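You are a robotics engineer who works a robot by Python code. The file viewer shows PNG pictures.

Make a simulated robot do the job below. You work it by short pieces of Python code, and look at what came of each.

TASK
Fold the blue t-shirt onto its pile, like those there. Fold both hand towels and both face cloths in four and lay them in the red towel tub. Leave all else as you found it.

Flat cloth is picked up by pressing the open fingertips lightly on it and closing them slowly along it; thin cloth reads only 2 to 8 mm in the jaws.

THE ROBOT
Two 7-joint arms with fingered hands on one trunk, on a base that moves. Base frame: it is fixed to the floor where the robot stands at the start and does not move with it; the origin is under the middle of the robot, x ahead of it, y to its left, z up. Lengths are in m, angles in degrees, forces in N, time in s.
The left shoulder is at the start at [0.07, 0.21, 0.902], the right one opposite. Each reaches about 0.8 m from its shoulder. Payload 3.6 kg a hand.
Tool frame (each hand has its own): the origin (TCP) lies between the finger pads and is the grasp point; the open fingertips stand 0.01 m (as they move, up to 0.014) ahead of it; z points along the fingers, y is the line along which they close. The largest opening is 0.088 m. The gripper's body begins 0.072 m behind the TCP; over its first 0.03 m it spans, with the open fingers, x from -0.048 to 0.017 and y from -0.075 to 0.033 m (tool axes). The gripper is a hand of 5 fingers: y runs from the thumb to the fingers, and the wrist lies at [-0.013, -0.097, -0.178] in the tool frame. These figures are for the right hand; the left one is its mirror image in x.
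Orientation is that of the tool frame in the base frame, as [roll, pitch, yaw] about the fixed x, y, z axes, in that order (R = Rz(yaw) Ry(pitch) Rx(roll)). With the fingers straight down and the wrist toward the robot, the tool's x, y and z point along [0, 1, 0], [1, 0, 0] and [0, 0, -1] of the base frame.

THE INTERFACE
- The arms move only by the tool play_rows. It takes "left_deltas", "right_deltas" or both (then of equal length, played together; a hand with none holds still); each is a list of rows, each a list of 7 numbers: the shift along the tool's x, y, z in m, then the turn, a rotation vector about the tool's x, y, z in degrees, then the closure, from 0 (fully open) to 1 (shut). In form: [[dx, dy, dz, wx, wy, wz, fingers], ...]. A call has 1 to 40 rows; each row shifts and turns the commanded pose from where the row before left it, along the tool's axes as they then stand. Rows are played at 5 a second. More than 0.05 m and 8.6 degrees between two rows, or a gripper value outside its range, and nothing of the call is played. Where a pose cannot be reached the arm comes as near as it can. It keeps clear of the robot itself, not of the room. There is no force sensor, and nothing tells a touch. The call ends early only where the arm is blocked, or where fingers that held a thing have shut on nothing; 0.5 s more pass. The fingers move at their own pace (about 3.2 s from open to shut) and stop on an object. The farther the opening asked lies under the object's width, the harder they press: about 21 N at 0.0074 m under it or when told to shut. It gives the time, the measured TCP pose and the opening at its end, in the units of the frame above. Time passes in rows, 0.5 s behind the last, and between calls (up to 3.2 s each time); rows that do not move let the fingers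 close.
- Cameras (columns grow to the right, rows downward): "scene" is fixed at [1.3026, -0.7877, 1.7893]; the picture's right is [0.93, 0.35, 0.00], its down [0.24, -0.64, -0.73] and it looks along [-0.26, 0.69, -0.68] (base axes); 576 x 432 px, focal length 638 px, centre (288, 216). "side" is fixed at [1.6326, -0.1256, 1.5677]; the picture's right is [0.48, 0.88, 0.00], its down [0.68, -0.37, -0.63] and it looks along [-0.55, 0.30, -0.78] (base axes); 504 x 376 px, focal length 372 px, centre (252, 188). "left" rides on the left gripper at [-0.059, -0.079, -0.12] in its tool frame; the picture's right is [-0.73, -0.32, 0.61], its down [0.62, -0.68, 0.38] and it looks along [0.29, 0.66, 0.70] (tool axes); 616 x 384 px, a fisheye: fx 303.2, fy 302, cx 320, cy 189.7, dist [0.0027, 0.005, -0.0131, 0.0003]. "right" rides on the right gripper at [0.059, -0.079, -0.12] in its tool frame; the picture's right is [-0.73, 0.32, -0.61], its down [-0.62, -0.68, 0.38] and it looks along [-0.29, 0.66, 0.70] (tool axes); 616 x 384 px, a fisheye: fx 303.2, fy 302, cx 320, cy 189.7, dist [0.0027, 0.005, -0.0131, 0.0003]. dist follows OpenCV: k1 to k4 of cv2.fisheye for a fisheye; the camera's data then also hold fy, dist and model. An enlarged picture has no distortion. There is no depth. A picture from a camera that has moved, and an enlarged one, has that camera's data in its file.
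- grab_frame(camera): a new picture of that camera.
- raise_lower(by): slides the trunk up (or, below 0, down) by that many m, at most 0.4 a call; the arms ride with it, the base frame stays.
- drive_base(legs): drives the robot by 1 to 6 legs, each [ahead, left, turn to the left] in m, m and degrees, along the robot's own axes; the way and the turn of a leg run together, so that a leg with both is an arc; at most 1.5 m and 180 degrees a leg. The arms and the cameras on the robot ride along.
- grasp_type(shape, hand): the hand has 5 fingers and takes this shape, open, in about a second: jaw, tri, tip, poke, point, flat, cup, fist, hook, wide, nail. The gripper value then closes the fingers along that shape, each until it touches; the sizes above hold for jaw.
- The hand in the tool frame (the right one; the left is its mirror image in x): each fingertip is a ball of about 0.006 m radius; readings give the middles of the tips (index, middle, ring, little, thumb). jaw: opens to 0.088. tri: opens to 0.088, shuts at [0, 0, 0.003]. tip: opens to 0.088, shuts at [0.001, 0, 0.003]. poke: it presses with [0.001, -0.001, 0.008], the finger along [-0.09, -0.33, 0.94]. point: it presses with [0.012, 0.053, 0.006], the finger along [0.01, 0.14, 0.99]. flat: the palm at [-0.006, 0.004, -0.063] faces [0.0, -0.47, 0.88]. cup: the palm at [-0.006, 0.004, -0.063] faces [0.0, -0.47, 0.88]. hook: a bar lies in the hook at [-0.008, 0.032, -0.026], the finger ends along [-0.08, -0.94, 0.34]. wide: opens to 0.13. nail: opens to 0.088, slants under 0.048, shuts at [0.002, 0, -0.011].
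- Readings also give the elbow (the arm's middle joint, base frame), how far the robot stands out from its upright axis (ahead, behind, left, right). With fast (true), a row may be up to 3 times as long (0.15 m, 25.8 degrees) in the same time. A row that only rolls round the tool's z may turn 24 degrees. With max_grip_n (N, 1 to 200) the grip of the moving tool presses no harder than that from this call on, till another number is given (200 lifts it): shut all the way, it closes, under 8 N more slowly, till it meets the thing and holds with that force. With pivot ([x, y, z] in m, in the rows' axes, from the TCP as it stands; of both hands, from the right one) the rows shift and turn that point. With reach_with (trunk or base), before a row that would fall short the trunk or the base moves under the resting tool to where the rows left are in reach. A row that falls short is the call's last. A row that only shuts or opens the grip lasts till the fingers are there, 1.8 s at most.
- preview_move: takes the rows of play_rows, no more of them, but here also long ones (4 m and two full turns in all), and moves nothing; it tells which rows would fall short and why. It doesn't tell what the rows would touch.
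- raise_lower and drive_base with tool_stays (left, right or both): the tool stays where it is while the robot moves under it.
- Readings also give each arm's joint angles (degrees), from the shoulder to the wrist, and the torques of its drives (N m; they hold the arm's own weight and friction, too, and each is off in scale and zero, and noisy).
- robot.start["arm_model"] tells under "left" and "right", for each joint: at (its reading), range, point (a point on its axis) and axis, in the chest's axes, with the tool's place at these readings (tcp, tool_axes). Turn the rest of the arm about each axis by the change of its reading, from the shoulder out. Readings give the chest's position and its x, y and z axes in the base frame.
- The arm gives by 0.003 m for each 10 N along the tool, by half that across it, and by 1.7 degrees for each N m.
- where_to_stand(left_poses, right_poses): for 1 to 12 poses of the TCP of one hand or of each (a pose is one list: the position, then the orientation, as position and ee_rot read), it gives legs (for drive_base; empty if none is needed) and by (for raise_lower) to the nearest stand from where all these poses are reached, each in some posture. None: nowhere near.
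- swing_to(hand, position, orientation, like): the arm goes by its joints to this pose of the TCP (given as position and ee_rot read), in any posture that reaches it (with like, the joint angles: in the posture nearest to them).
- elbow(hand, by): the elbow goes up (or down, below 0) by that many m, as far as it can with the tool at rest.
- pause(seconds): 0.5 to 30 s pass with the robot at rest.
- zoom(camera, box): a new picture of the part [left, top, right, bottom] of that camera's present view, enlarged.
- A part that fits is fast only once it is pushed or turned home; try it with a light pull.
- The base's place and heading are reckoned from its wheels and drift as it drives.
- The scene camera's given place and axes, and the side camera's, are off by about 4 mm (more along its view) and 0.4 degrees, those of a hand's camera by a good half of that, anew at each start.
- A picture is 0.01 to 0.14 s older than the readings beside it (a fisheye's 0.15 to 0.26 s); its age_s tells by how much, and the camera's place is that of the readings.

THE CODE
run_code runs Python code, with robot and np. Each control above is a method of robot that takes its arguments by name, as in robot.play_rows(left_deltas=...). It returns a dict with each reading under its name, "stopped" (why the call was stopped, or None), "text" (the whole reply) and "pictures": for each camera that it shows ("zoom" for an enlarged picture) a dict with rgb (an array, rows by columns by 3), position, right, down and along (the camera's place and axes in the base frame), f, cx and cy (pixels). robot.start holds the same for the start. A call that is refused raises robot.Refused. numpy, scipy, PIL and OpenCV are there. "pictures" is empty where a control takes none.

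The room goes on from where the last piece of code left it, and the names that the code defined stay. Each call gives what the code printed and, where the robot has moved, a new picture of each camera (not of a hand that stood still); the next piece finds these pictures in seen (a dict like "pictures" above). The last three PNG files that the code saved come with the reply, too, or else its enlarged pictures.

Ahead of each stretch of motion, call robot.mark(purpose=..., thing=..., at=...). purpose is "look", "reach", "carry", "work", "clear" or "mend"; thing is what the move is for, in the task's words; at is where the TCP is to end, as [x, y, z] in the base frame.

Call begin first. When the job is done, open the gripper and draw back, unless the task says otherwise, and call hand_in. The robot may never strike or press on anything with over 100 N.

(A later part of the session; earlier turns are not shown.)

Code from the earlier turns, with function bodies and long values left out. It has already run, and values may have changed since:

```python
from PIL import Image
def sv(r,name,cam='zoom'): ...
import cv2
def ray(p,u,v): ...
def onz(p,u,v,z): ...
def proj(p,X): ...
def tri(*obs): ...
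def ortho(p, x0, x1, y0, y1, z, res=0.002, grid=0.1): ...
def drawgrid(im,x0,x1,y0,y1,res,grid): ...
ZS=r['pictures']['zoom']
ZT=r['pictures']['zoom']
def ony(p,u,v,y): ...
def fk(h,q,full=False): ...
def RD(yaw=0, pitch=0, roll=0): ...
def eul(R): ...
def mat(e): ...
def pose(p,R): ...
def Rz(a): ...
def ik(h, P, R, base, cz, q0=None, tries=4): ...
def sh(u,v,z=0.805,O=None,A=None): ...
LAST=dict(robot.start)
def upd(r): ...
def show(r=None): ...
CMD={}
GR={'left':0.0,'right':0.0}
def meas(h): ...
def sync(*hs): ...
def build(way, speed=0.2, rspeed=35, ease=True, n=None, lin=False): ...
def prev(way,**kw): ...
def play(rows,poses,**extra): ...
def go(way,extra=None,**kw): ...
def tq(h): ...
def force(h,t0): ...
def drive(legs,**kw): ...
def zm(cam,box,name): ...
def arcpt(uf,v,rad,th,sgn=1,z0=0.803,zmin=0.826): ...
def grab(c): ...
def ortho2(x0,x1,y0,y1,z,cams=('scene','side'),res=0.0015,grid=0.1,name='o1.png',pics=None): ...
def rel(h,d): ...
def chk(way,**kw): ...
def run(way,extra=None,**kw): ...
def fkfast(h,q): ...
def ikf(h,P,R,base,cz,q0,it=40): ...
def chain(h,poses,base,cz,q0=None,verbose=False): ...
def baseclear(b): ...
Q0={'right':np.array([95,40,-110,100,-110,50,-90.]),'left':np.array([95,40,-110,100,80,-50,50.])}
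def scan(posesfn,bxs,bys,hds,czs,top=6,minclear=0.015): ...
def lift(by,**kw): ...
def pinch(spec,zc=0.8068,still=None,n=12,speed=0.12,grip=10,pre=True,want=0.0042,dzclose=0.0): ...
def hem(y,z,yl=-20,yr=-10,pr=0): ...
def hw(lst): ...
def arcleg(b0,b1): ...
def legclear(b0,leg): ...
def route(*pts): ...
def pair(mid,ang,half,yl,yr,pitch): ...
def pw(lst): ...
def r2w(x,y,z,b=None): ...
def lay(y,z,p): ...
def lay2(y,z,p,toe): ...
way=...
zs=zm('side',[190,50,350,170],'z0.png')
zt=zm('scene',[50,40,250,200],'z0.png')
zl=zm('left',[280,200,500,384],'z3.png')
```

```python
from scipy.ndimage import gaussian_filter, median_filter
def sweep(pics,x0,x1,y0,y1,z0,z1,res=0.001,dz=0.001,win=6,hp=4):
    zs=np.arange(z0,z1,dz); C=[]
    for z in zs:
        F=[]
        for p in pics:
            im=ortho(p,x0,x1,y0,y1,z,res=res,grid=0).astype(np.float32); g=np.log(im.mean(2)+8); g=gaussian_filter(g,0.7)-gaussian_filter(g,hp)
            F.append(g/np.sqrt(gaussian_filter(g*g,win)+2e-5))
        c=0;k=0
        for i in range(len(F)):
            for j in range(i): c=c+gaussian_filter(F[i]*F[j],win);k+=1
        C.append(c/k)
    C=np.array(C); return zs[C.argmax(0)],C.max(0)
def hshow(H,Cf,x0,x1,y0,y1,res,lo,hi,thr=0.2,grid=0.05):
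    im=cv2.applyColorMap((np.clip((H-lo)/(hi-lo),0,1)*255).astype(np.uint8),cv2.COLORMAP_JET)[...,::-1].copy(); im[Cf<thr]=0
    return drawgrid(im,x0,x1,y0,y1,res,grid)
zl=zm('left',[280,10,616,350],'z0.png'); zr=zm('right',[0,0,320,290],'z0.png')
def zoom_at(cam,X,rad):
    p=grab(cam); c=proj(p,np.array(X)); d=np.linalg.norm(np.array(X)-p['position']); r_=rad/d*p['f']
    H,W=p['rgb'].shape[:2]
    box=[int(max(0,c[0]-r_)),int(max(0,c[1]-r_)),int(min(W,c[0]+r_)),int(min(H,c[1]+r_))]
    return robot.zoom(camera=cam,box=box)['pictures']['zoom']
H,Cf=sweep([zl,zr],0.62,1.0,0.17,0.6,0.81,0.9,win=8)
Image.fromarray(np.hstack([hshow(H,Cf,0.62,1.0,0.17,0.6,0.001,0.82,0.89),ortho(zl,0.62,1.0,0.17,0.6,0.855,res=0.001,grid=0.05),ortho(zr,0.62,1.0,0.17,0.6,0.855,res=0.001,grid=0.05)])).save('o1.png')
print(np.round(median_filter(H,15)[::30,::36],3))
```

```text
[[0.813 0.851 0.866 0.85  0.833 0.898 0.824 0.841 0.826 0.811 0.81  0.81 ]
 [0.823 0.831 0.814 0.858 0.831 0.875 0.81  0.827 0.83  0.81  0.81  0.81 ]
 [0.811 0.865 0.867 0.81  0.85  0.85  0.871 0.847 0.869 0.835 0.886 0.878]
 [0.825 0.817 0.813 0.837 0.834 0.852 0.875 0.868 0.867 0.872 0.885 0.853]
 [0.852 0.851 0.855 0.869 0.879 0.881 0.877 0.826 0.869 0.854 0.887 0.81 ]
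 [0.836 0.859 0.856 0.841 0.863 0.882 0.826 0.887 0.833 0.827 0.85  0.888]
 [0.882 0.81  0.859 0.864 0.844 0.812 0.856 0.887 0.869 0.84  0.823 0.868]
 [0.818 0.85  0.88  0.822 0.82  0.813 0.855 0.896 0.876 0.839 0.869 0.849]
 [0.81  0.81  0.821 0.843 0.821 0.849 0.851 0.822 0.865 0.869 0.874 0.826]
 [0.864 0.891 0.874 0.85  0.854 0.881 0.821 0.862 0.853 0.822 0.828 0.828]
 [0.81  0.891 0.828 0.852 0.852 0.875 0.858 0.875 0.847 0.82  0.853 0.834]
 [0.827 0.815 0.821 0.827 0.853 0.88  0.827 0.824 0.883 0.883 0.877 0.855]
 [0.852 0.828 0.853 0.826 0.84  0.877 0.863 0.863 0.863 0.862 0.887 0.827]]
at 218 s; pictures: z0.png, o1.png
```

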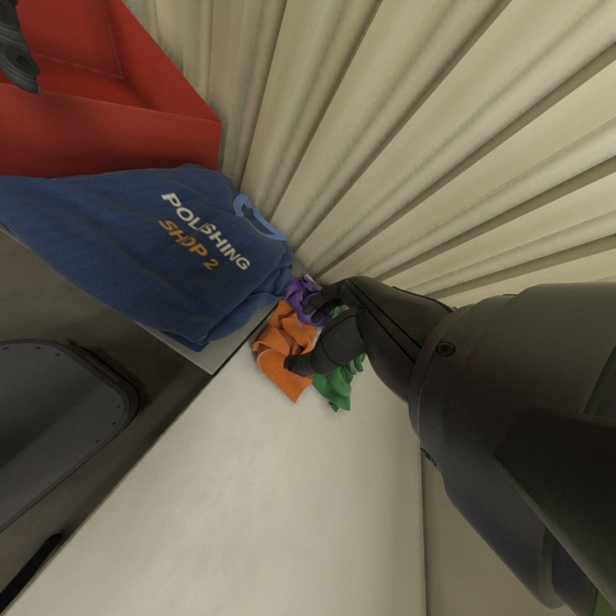

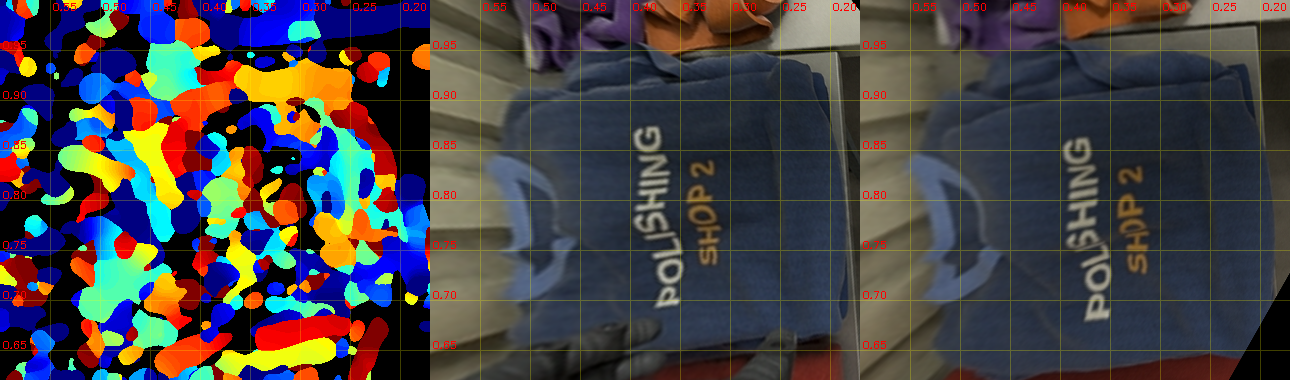

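```python
ortho2(0.62,1.0,0.15,0.33,0.842,cams=('left','right','side'),res=0.0005,grid=0.02)
```

```text
at 218 s; pictures: o1.png
```

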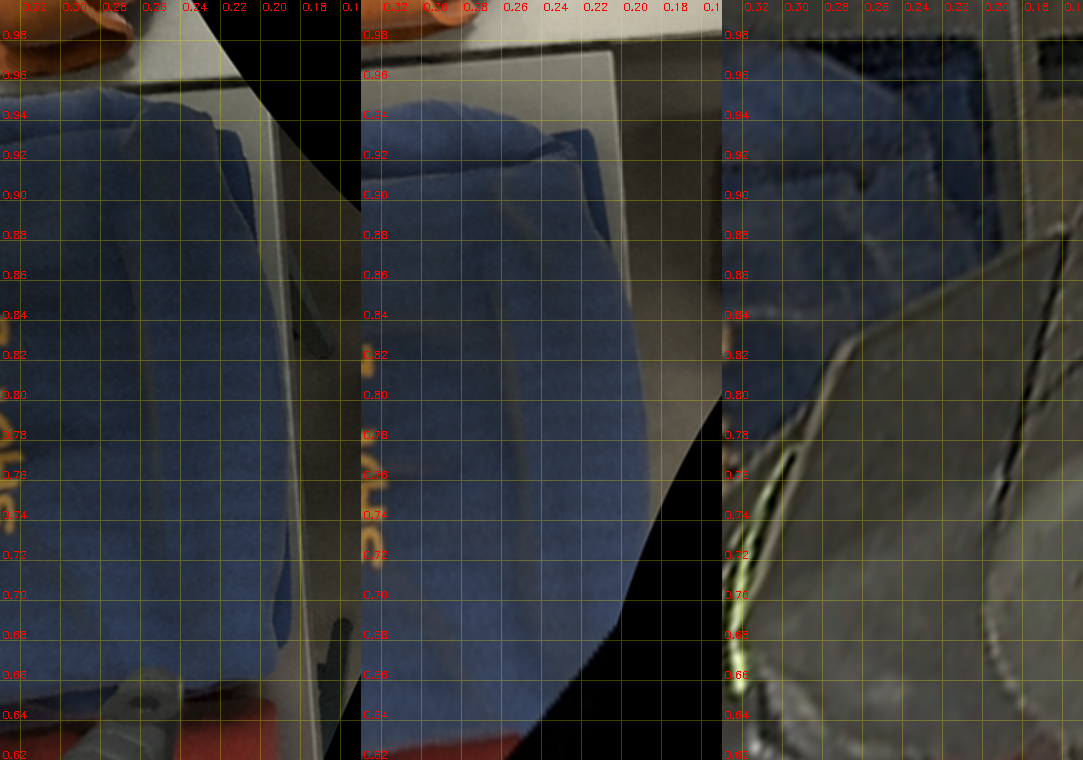

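```python
RL=RD(96,7); RR=RD(96,7)
robot.mark(purpose='mend',thing='blue t-shirt',at=[0.693,0.215,0.843])
way={'left':[([0.70,0.21,0.93],RD(94,4),0.47),([0.693,0.208,0.885],RL,0.47),([0.693,0.208,0.855],RL,0.47)],
     'right':[([0.905,0.235,0.94],RD(97,3),0.47),([0.890,0.230,0.885],RR,0.47),([0.890,0.230,0.855],RR,0.47)]}
full={h:way[h]+[(np.array(way[h][-1][0])+[0,0.01,-0.013],None,None)] for h in way}
print(chk(full)[0])
run(way,speed=0.13)
T0={h:tq(h) for h in GR}
go({'left':[([0.693,0.208,0.843],None,None)],'right':[([0.890,0.230,0.843],None,None)]},n=3,ease=False)
print({h:force(h,T0[h]) for h in GR}); show()
```

```text
True
t 221.3 err mm {'left': [0.5, -0.7, 0.1], 'right': [-0.1, 0.8, 0.9]} w 0.0476 0.0464
t 222.6 err mm {'left': [-0.7, -0.4, 7.1], 'right': [-1.9, 0.8, 7.1]} w 0.0472 0.0484
{'left': array([-1.7,  0.6, 16.4]), 'right': array([-1.6,  0.9, 15.3])}
left [0.6923, 0.2076, 0.8501] [171.8, -0.1, -174.0] w 0.0472 q [106.8, 5.1, -136.8, 128.7, 40.5, -79.9, 147.2] elb [0.514, 0.177, 1.225]
right [0.8881, 0.2308, 0.8501] [171.8, 0.4, -173.9] w 0.0484 q [88.4, 54.0, -122.2, 134.2, -164.6, 66.2, -81.7] elb [1.173, 0.059, 1.135]
base [0.7217, -0.2001, 88.4] chest [0.7215, -0.2, 1.1562] t 222.6 stopped None
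at 223 s; pictures: scene, right, left, side
```

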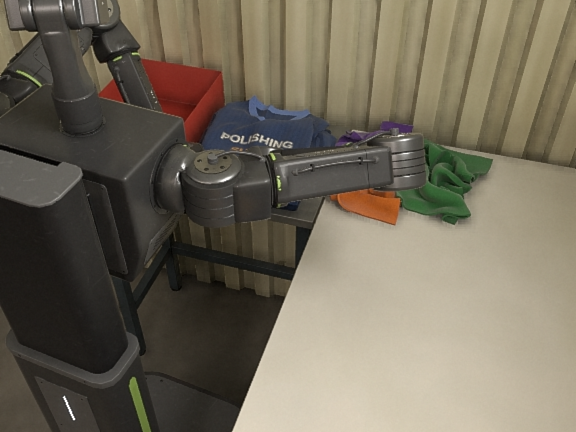

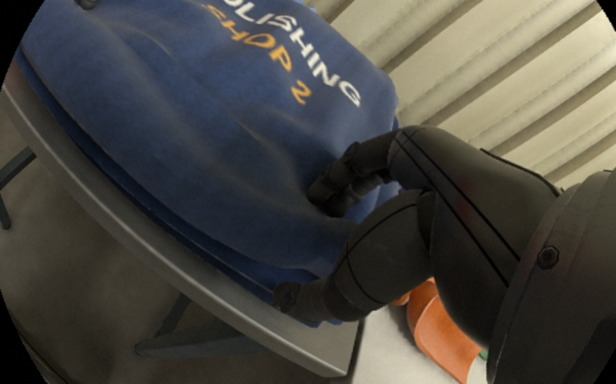

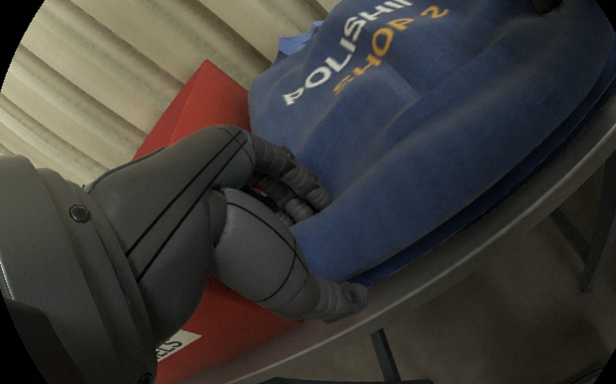

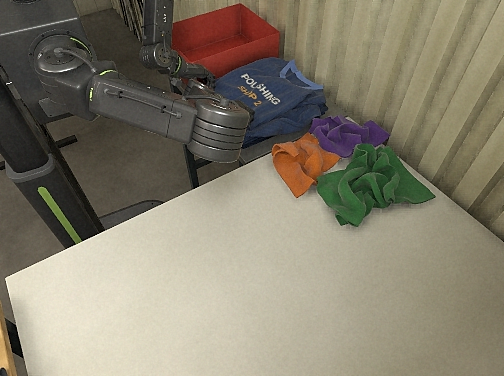

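```python
robot.mark(purpose='mend',thing='pile of blue t-shirts',at=[0.726,0.211,0.845])
go({'left':[([0.711,0.2095,0.8445],None,None)],'right':[([0.908,0.2315,0.8445],None,None)]},n=5,ease=False)
zs2=zm('side',[190,50,350,170],'z0.png')
Image.fromarray(np.hstack([ortho(z_,0.8,1.05,0.15,0.65,0.80,res=0.001,grid=0.02) for z_ in (ZS,zs,zs2)])).save('o1.png')
```

```text
t 224.7 err mm {'left': [-3.6, -0.2, 6.3], 'right': [-4.8, 0.9, 6.9]} w 0.0468 0.0449
at 225 s; pictures: scene, right, left, side, z0.png, o1.png
```

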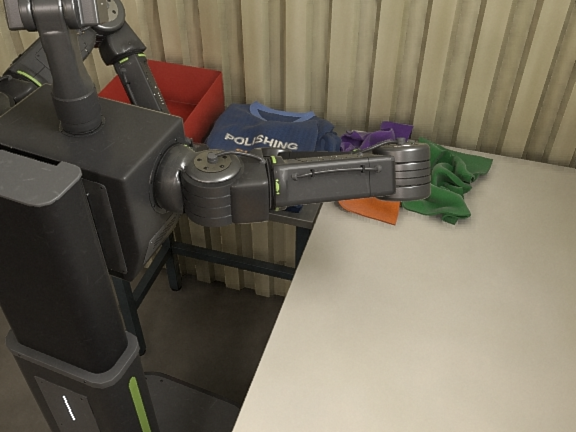

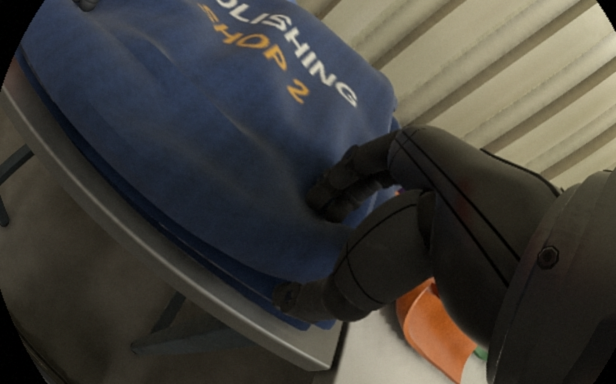

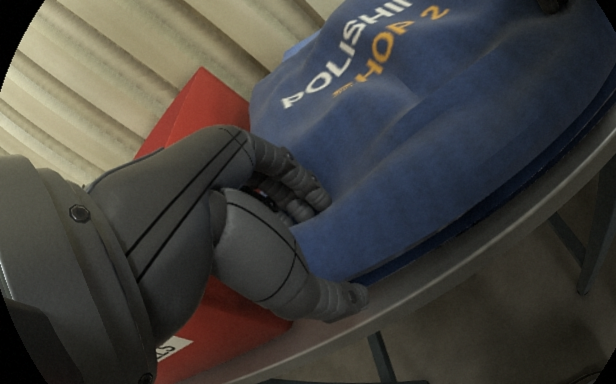

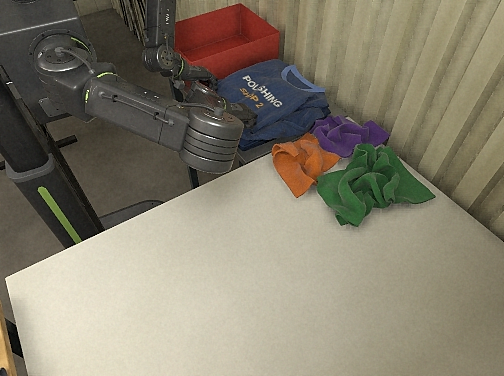

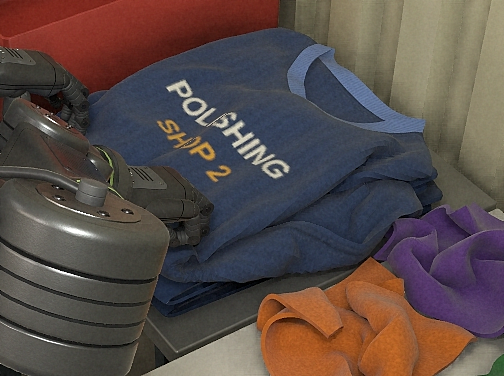

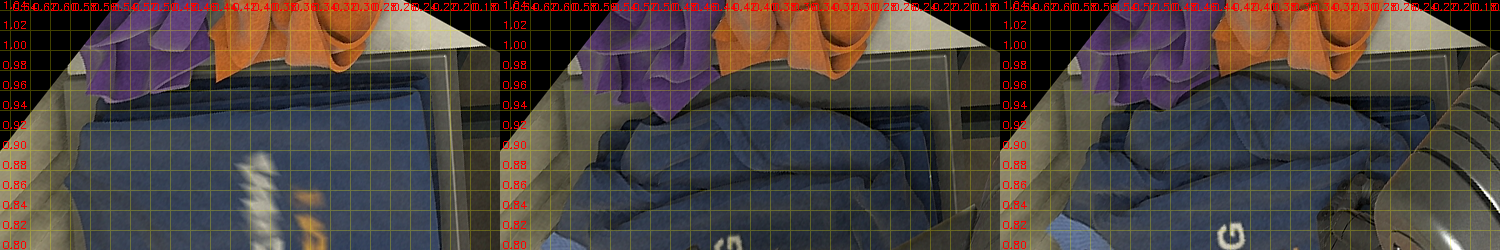

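```python
go({'left':[([0.735,0.2115,0.8445],None,None)],'right':[([0.932,0.2335,0.8445],None,None)]},n=5,ease=False)
go({'left':[([0.731,0.2115,0.8475],None,None)],'right':[([0.928,0.2335,0.8475],None,None)]},n=1,ease=False)
zs2=zm('side',[190,50,350,170],'z0.png')
Image.fromarray(np.hstack([ortho(z_,0.8,1.05,0.15,0.65,0.80,res=0.0008,grid=0.02) for z_ in (ZS,zs2)])).save('o1.png')
```

```text
t 230.1 err mm {'left': [-3.0, 0.0, 6.3], 'right': [-4.2, 0.7, 6.9]} w 0.0468 0.048
t 231.1 err mm {'left': [-0.4, 0.0, 4.0], 'right': [-1.1, 2.0, 4.4]} w 0.0464 0.0456
at 231 s; pictures: scene, right, left, side, z0.png, o1.png
```

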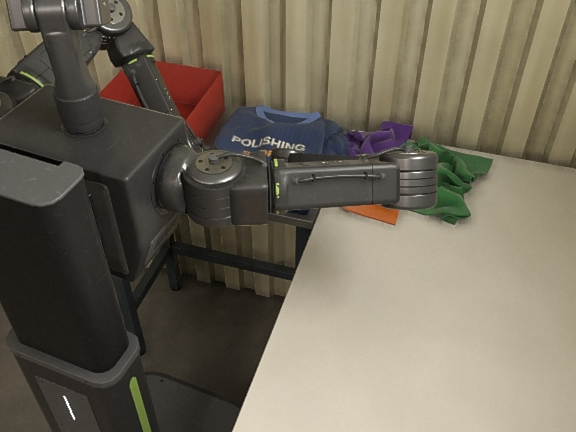

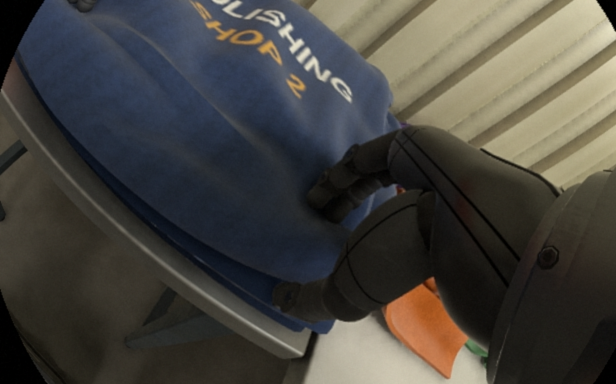

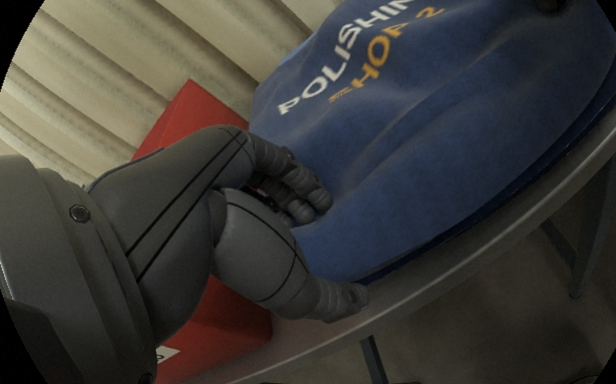

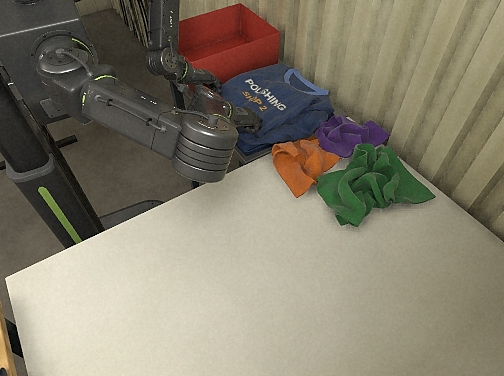

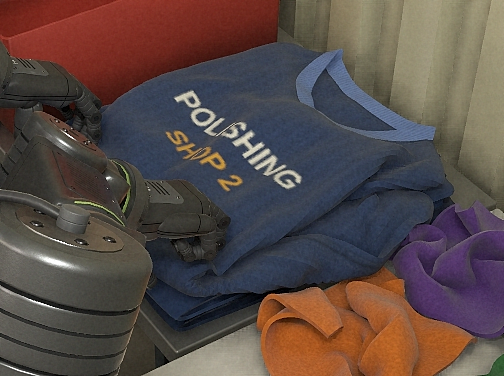

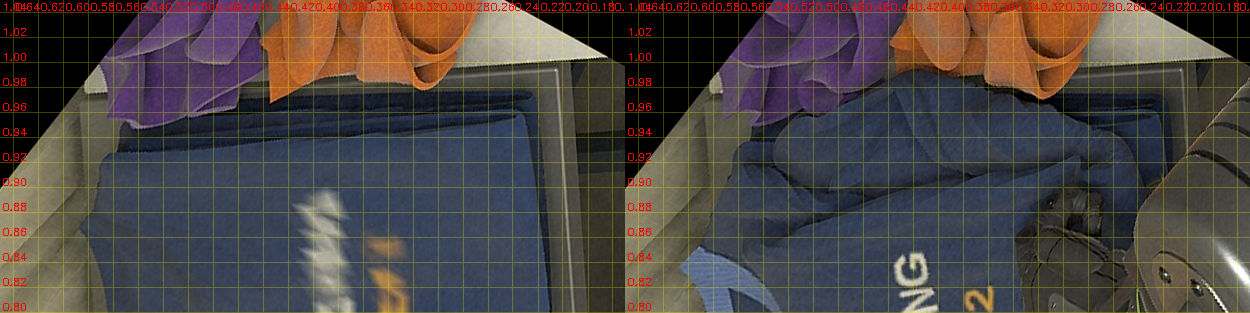

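```python
robot.mark(purpose='mend',thing='blue t-shirt',at=[0.715,0.49,1.225])
go({'left':[([0.730,0.224,0.848],None,1.0)],'right':[([0.927,0.246,0.848],None,1.0)]},n=12,ease=False,extra={'max_grip_n':12})
for h in GR: print(LAST[h+'_fingertips'])
HALF=np.linalg.norm(CMD['left'][0]-CMD['right'][0])/2; print(HALF)
def lay3(y,z,p,tl,tr,dx=0): return ([0.819+dx-0.093*(y-0.370),y,z],185.8,HALF+0.001,96-tl,96+tr,p)
run(pw([lay3(0.245,0.88,6,0,0,-0.002),lay3(0.30,0.95,3,0,-3),lay3(0.38,1.05,10,3,-10),lay3(0.45,1.16,18,5,-16),lay3(0.485,1.235,22,5,-18)]),speed=0.14)
za=zm('scene',[180,0,380,170],'z1.png'); zb=zm('side',[205,0,365,145],'z2.png'); show()
```

```text
t 234.7 err mm {'left': [-1.1, -0.6, 4.5], 'right': [-3.1, 0.2, 5.4]} w 0.016 0.0137
[[-0.0042, 0.0124, 0.0017], [0.0088, 0.012, 0.0022], [0.0227, 0.0101, 0.0012], [0.0362, 0.0102, -0.0104], [-0.0021, -0.0083, 0.0012]]
[[0.0076, 0.0139, 0.0031], [-0.0072, 0.0111, 0.0018], [-0.0203, -0.0029, -0.0548], [-0.0304, -0.0045, -0.0592], [0.0017, -0.0055, -0.0005]]
0.099112310032609
t 239.8 err mm {'left': [0.2, 0.6, -1.1], 'right': [-1.8, 0.7, -0.1]} w 0.0082 0.0097
left [0.7089, 0.4755, 1.2339] [158.2, -0.2, -179.2] w 0.0082 q [128.8, 12.7, -112.6, 71.7, 76.7, -60.9, 68.0] elb [0.478, 0.123, 1.339]
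right [0.9061, 0.4958, 1.2349] [157.9, 0.0, 167.9] w 0.0097 q [120.3, 28.0, -100.7, 72.7, -115.3, 67.9, -119.6] elb [1.059, 0.111, 1.295]
base [0.7217, -0.2001, 88.4] chest [0.7222, -0.1943, 1.156] t 239.8 stopped None
at 240 s; pictures: scene, right, left, side, z1.png, z2.png
```

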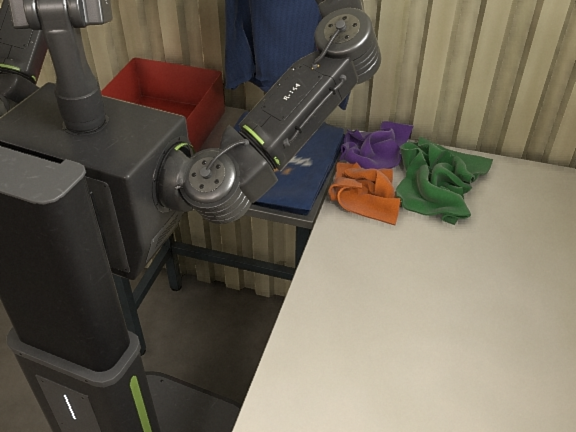

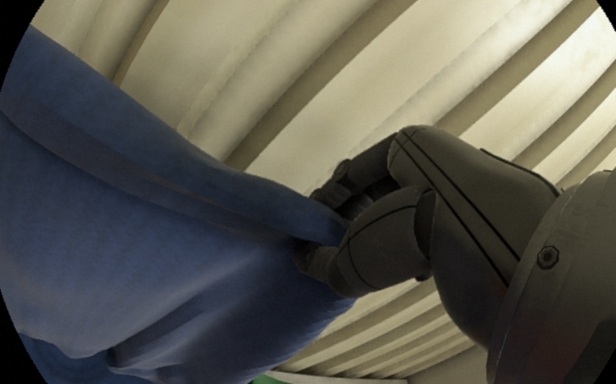

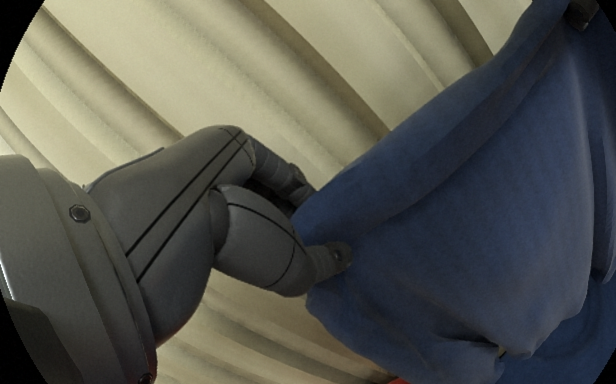

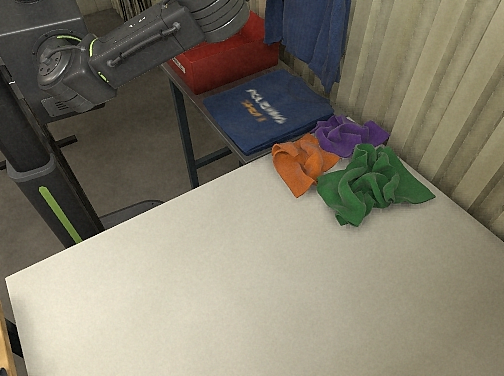

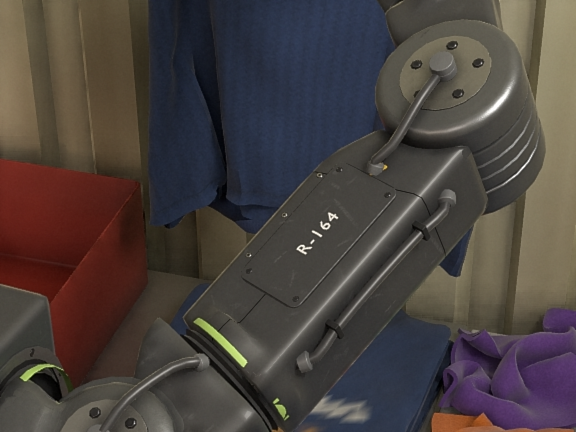

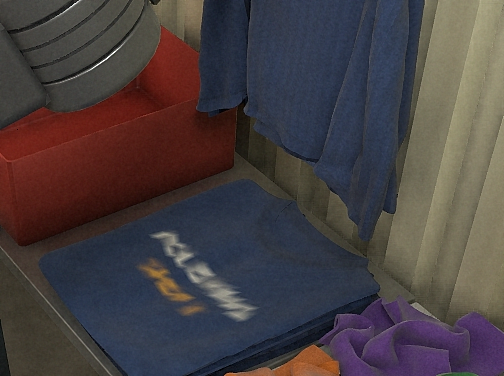

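```python
print(tri((za,456,277),(zb,366,240)),tri((za,152,225),(zb,197,111)))
legs=route([0.60,-0.13,3])
def lx(x,z,p=0,yc=-0.075,toe=0,hd=3): return ([x,yc+0.052*(x-1.05),z],90+hd,HALF+0.001,hd-toe,hd+toe,p)
for bb,cz,seq in [([0.60,-0.13,3],1.155,[(1.07,1.2,10),(1.08,1.15,5),(1.17,1.05,0),(1.25,0.97,0)]),([0.75,-0.10,3],1.155,[(1.25,0.97,0),(1.33,0.88,-10),(1.37,0.835,-20)])]:
    w=pw([lx(*s) for s in seq]); print(bb,baseclear(np.array(bb)))
    for h in w: chain(h,[(p,R) for p,R,g in w[h]],bb,cz,Q0[h],verbose=True)
```

```text
(array([0.9703, 0.487 , 0.9256]), [0.0036, 0.0036]) (array([0.671 , 0.4465, 0.9397]), [0.0045, 0.0045])
leg [ -0.038   0.15  -85.4  ] clear 0.06
[0.6, -0.13, 3] 0.06000270345398995
left [1.065 0.026 1.2  ] mg 13 [ 151.   43. -119.  120.   89.  -68.   75.] elbow [0.78 0.28 1.36]
left [1.075 0.027 1.15 ] mg 15 [ 145.   42. -121.  121.   87.  -66.   77.] elbow [0.8  0.28 1.35]
left [1.165 0.031 1.05 ] mg 21 [ 123.   36. -120.  103.   78.  -60.   71.] elbow [0.88 0.26 1.29]
left [1.245 0.035 0.97 ] mg 27 [ 104.   29. -114.   82.   71.  -54.   63.] elbow [0.92 0.22 1.21]
right [ 1.075 -0.174  1.2  ] mg 15 [ 151.   30. -118.  116.  -88.   66.  -97.] elbow [ 0.83 -0.46  1.39]
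right [ 1.085 -0.173  1.15 ] mg 17 [ 145.   29. -120.  116.  -90.   64.  -96.] elbow [ 0.86 -0.45  1.38]
right [ 1.175 -0.169  1.05 ] mg 22 [ 124.   25. -121.   99.  -99.   59. -102.] elbow [ 0.93 -0.43  1.3 ]
right [ 1.255 -0.165  0.97 ] mg 26 [ 105.   19. -116.   78. -107.   55. -111.] elbow [ 0.97 -0.4   1.22]
[0.75, -0.1, 3] 0.052971905350899934
left [1.245 0.035 0.97 ] mg 19 [ 117.   37. -123.  121.   61.  -62.   94.] elbow [1.04 0.29 1.26]
left [1.325 0.04  0.88 ] mg 25 [  98.   29. -117.   91.   69.  -56.   72.] elbow [1.08 0.25 1.18]
left [1.365 0.042 0.835] mg 25 [  89.   19. -114.   63.   87.  -56.   48.] elbow [1.1  0.2  1.14]
right [ 1.255 -0.165  0.97 ] mg 19 [ 119.   32. -124.  120. -118.   62.  -83.] elbow [ 1.08 -0.44  1.27]
right [ 1.335 -0.16   0.88 ] mg 25 [  98.   26. -118.   89. -110.   56. -106.] elbow [ 1.12 -0.4   1.18]
right [ 1.375 -0.158  0.835] mg 24 [  89.   16. -114.   61.  -92.   57. -130.] elbow [ 1.13 -0.35  1.14]
at 240 s; pictures: none, as the robot has not moved
```

```python
robot.mark(purpose='mend',thing='blue t-shirt',at=[1.37,0.04,0.835])
b=LAST['robot x, y, heading']; hd=b[2]
run(pw([(r2w(0.60,-0.02,1.245),hd+93,HALF+0.001,hd-2,hd+4,15),(r2w(0.47,0.03,1.245),hd+90,HALF+0.001,hd-10,hd+10,8)]),speed=0.16)
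drive(route([0.60,-0.13,3]))
run(pw([lx(1.06,1.18,5,toe=12),lx(1.075,1.145,5,toe=12),lx(1.13,1.10,0,toe=12),lx(1.19,1.04,0,toe=12),lx(1.255,0.97,-3,toe=10)]),speed=0.12); show()
```

```text
t 244.3 err mm {'left': [0.3, 0.1, -0.9], 'right': [-1.5, 0.5, -0.1]} w 0.0078 0.009
leg [ -0.038   0.15  -85.4  ] clear 0.06
drive -> [0.6039, -0.1266, 2.2] t 248.5 stopped None w 0.0078 0.0086
t 253.4 err mm {'left': [-0.1, 0.6, 0.1], 'right': [0.3, -0.6, 0.4]} w 0.0078 0.0086
left [1.2497, 0.0362, 0.9701] [-177.0, 0.1, 83.3] w 0.0078 q [107.2, 29.5, -118.3, 79.1, 83.8, -47.8, 47.0] elb [0.928, 0.223, 1.225]
right [1.2605, -0.1649, 0.9704] [-177.3, 0.2, 102.9] w 0.0086 q [107.8, 17.6, -120.7, 73.7, -93.5, 46.9, -128.5] elb [0.971, -0.394, 1.233]
base [0.6039, -0.1267, 2.2] chest [0.6049, -0.1285, 1.1555] t 253.4 stopped None
at 253 s; pictures: scene, right, left, side
```

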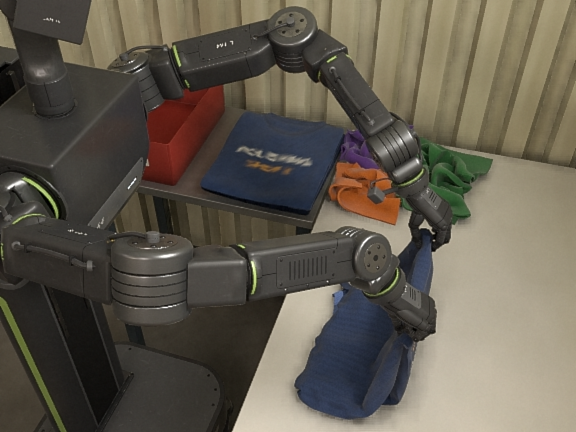

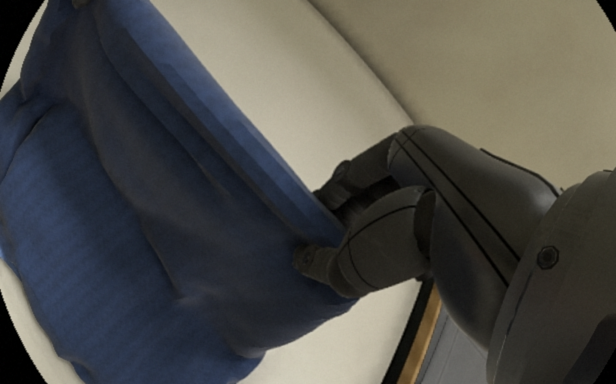

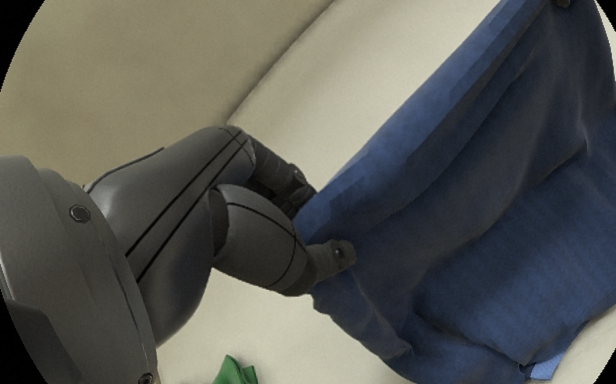

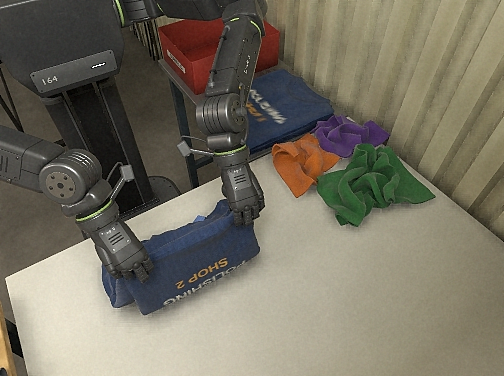

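```python
drive([[0.085,0.02,0]],tool_stays='both')
run(pw([lx(1.32,0.90,0,toe=6),lx(1.372,0.838,0,toe=2)]),speed=0.12)
robot.mark(purpose='clear',thing='blue t-shirt',at=[1.2,0.12,0.98])
way={'left':[(rel('left',[0.004,0,-0.003]),None,0.55),(rel('left',[0.0,0.005,0.05]),None,0.5),([1.2,0.11,0.99],RD(-10,-5),0.48)],
     'right':[(rel('right',[0.004,0,-0.003]),None,0.55),(rel('right',[0.0,-0.005,0.05]),None,0.5),([1.21,-0.25,0.99],RD(15,-5),0.48)]}
run(way,speed=0.15); show()
ortho2(0.98,1.5,-0.35,0.2,0.815,cams=('scene','side'),res=0.001,grid=0.05)
```

```text
drive -> [0.6827, -0.104, 2.1] t 256.6 stopped None w 0.0078 0.0086
t 259.2 err mm {'left': [0.1, 0.1, -0.3], 'right': [0.2, 0.3, -0.3]} w 0.0078 0.0086
t 264.6 err mm {'left': [0.0, 0.2, -0.2], 'right': [0.5, -0.1, 0.0]} w 0.0445 0.0449
left [1.2, 0.1102, 0.9898] [-175.1, -0.1, 80.1] w 0.0445 q [119.7, 52.7, -122.7, 114.0, 76.3, -53.9, 54.2] elb [0.923, 0.343, 1.242]
right [1.2105, -0.2501, 0.99] [-175.0, 0.1, 104.7] w 0.0449 q [116.7, 49.0, -118.7, 114.7, -105.4, 56.4, -121.1] elb [0.973, -0.52, 1.241]
base [0.6827, -0.104, 2.1] chest [0.6872, -0.1055, 1.1544] t 264.6 stopped None
at 265 s; pictures: scene, right, left, side, o1.png
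```

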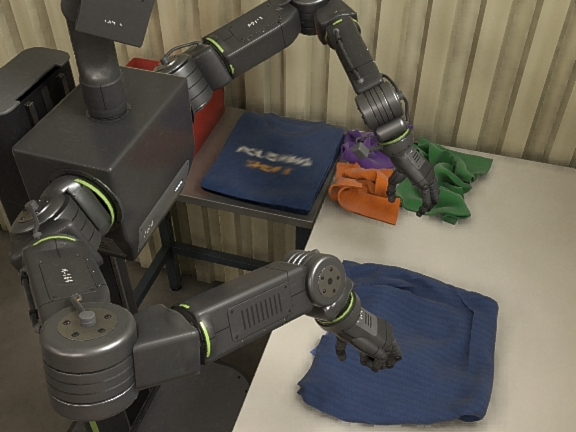

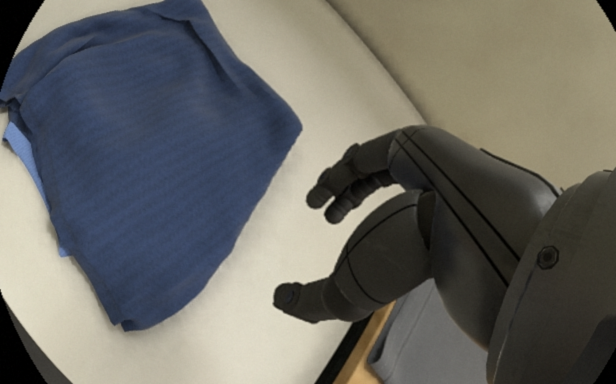

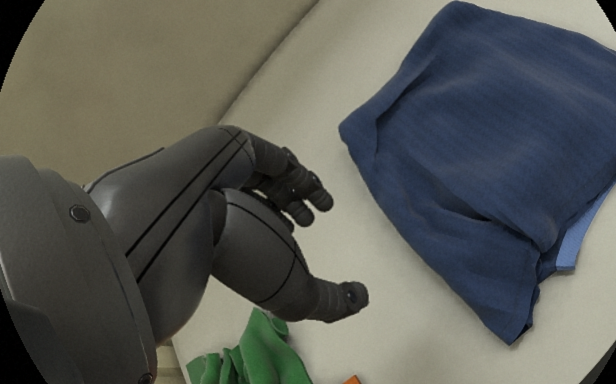

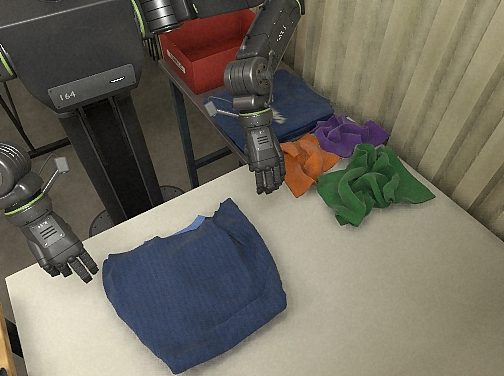

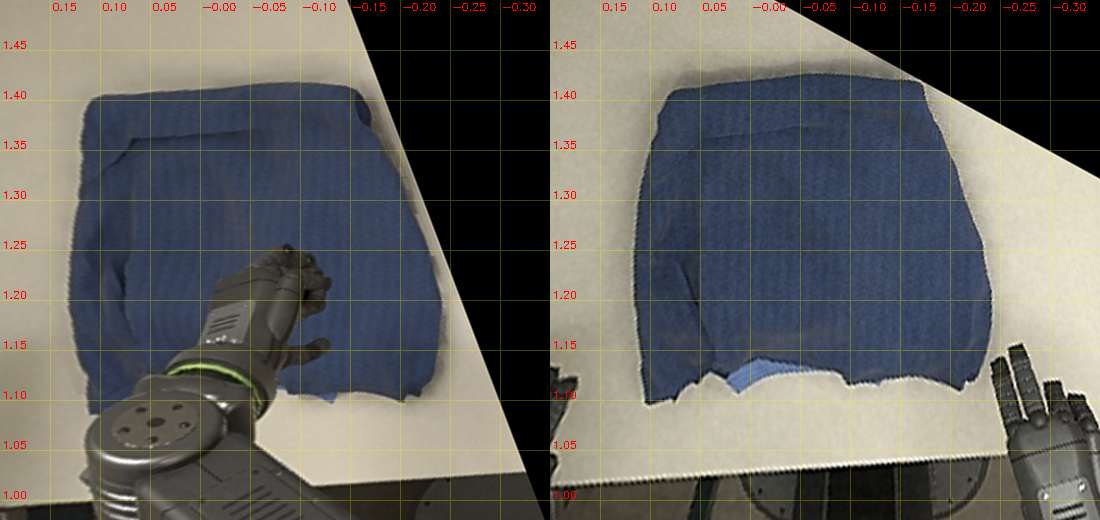

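```python
zl=zm('left',[440,190,600,360],'z1.png'); zr=zm('right',[30,210,200,350],'z2.png')
ims=[ortho(zl,1.04,1.24,-0.08,0.16,0.808,res=0.0004,grid=0.02),ortho(zr,1.04,1.24,-0.3,-0.06,0.808,res=0.0004,grid=0.02)]
Image.fromarray(np.hstack(ims)).save('o1.png')
```

```text
at 265 s; pictures: z1.png, z2.png, o1.png
```

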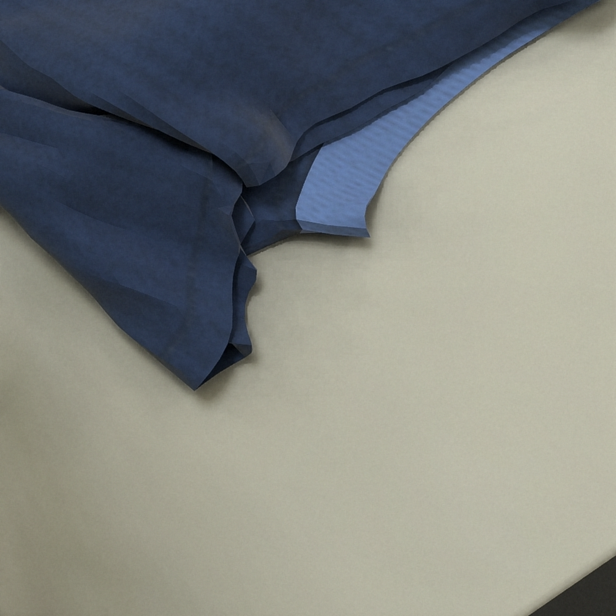

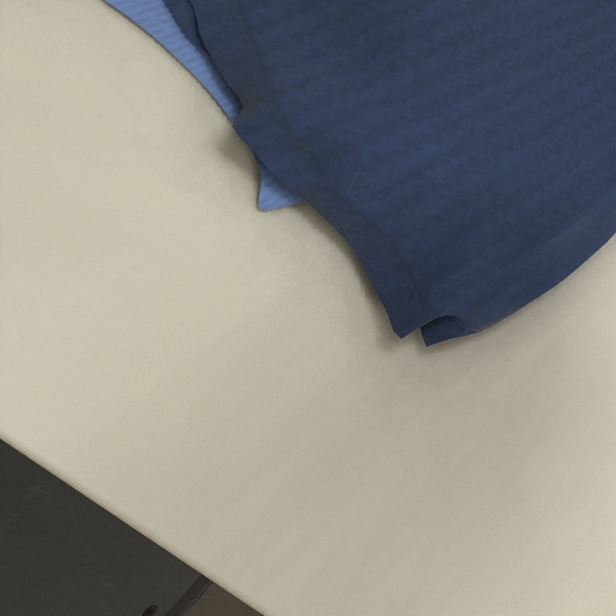

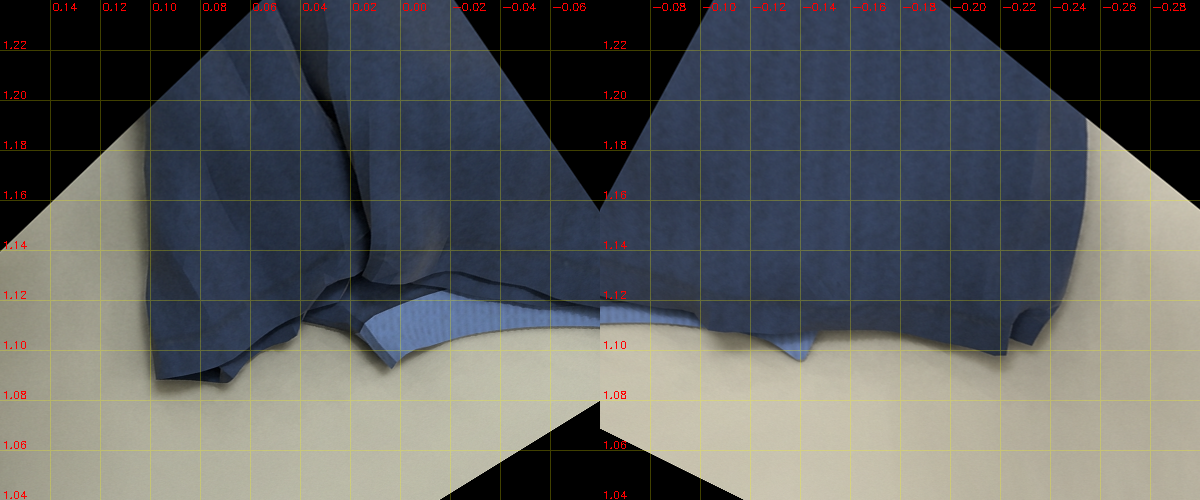

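```python
RL=RD(-5,3); RR=RD(5,3)
robot.mark(purpose='mend',thing='blue t-shirt',at=[1.11,0.073,0.808])
run({'left':[([1.12,0.08,0.90],RL,0.55),([1.103,0.073,0.845],RL,0.55)],'right':[([1.13,-0.22,0.90],RR,0.55),([1.112,-0.214,0.845],RR,0.55)]},speed=0.15)
pinch({'left':([1.103,0.073],RL),'right':([1.112,-0.214],RR)},zc={'left':0.807,'right':0.8075},still={'left':0.5,'right':0.5},pre=False,grip=10)
zm('left',[220,150,420,340],'z1.png'); zm('right',[220,150,420,340],'z2.png')
```

```text
t 267.5 err mm {'left': [0.6, -0.2, 0.0], 'right': [0.7, 0.5, -0.6]} w 0.0398 0.0394
t 268.7 err mm {'left': [1.3, -0.2, -0.2], 'right': [0.6, 0.3, -0.1]} w 0.0398 0.0394
t 269.7 err mm {'left': [1.1, -0.6, 5.2], 'right': [0.8, 0.6, 4.5]} w 0.0406 0.0402
press {'left': array([ 0.9,  0.5, 12.2]), 'right': array([ 0.2, -0.4, 12.9])}
t 272.7 err mm {'left': [1.5, -0.9, 5.2], 'right': [0.9, 1.3, 4.3]} w 0.0121 0.0117
closed {'left': array([-0.3,  1.2, 10.9]), 'right': array([ 0.2, -0.4, 10.8])}
left [1.1124, 0.0714, 0.8122] [[-0.0056, 0.0082, 0.0022], [0.0088, 0.0096, 0.0006], [0.0231, 0.006, 0.0002], [0.036, 0.0082, -0.01], [-0.0008, -0.0047, 0.0002]]
right [1.1208, -0.212, 0.8118] [[0.0064, 0.0081, 0.0019], [-0.0076, 0.008, 0.0018], [-0.02, -0.0034, -0.056], [-0.0312, -0.0051, -0.0592], [0.0001, -0.0036, -0.0004]]
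at 273 s; pictures: scene, right, left, side, z1.png, z2.png
```

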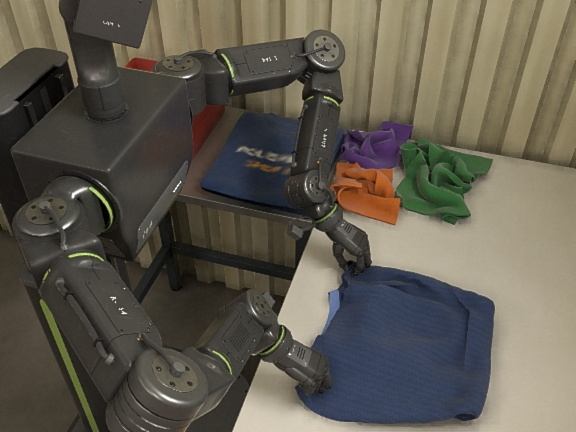

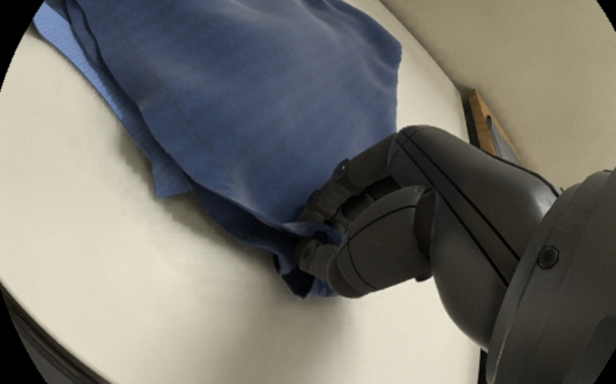

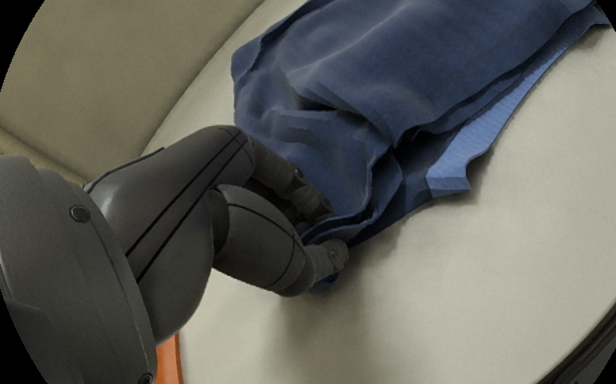

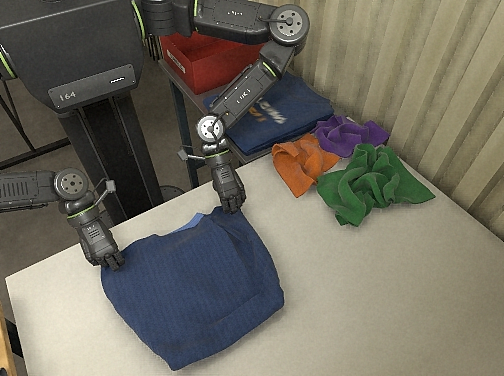

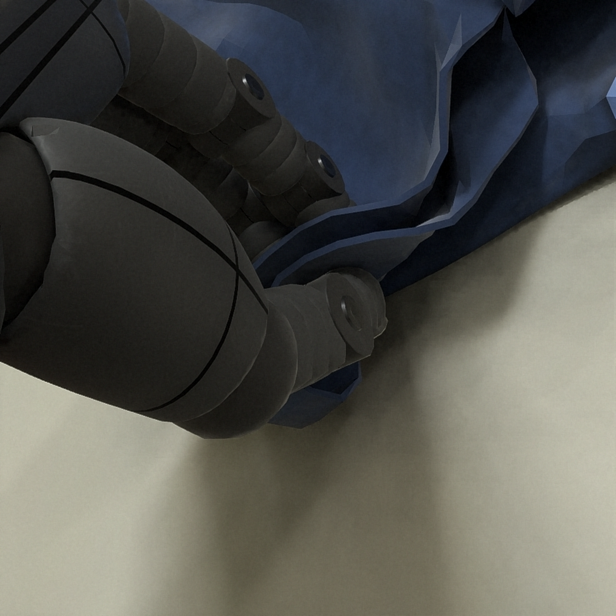

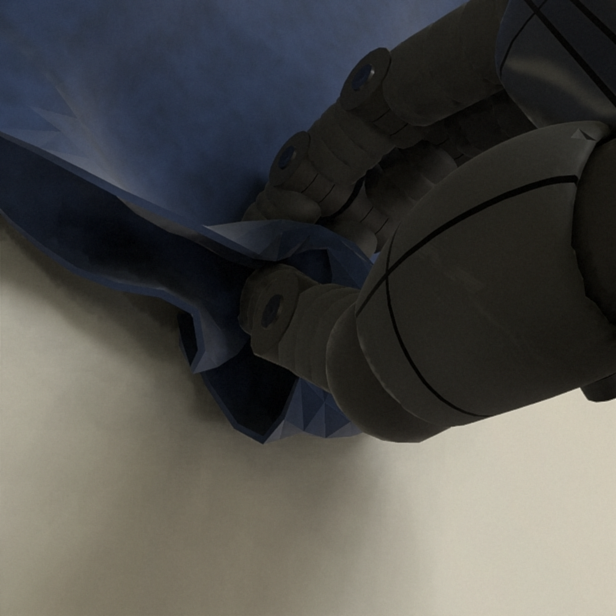

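```python
way={'left':[([1.118,0.074,0.85],None,None),([1.19,0.10,0.97],RD(0,0),None),([1.27,0.125,1.05],RD(0,-5),None)],
     'right':[([1.127,-0.214,0.85],None,None),([1.205,-0.215,0.97],RD(5,0),None),([1.285,-0.215,1.05],RD(5,-5),None)]}
run(way,speed=0.12); show()
zm('scene',[280,150,540,432],'z1.png')
```

```text
t 276.4 err mm {'left': [1.7, 0.0, 0.7], 'right': [1.0, 1.2, 0.3]} w 0.0051 0.0086
left [1.2717, 0.125, 1.0507] [-175.4, -0.2, 89.9] w 0.0051 q [115.5, 45.6, -111.0, 94.7, 83.0, -63.7, 49.4] elb [0.954, 0.315, 1.247]
right [1.286, -0.2138, 1.0503] [-175.0, -0.2, 95.1] w 0.0086 q [115.9, 34.8, -111.8, 92.7, -96.1, 63.5, -122.1] elb [1.013, -0.456, 1.262]
base [0.6827, -0.104, 2.1] chest [0.6876, -0.1054, 1.1551] t 276.4 stopped None
at 277 s; pictures: scene, right, left, side, z1.png
```

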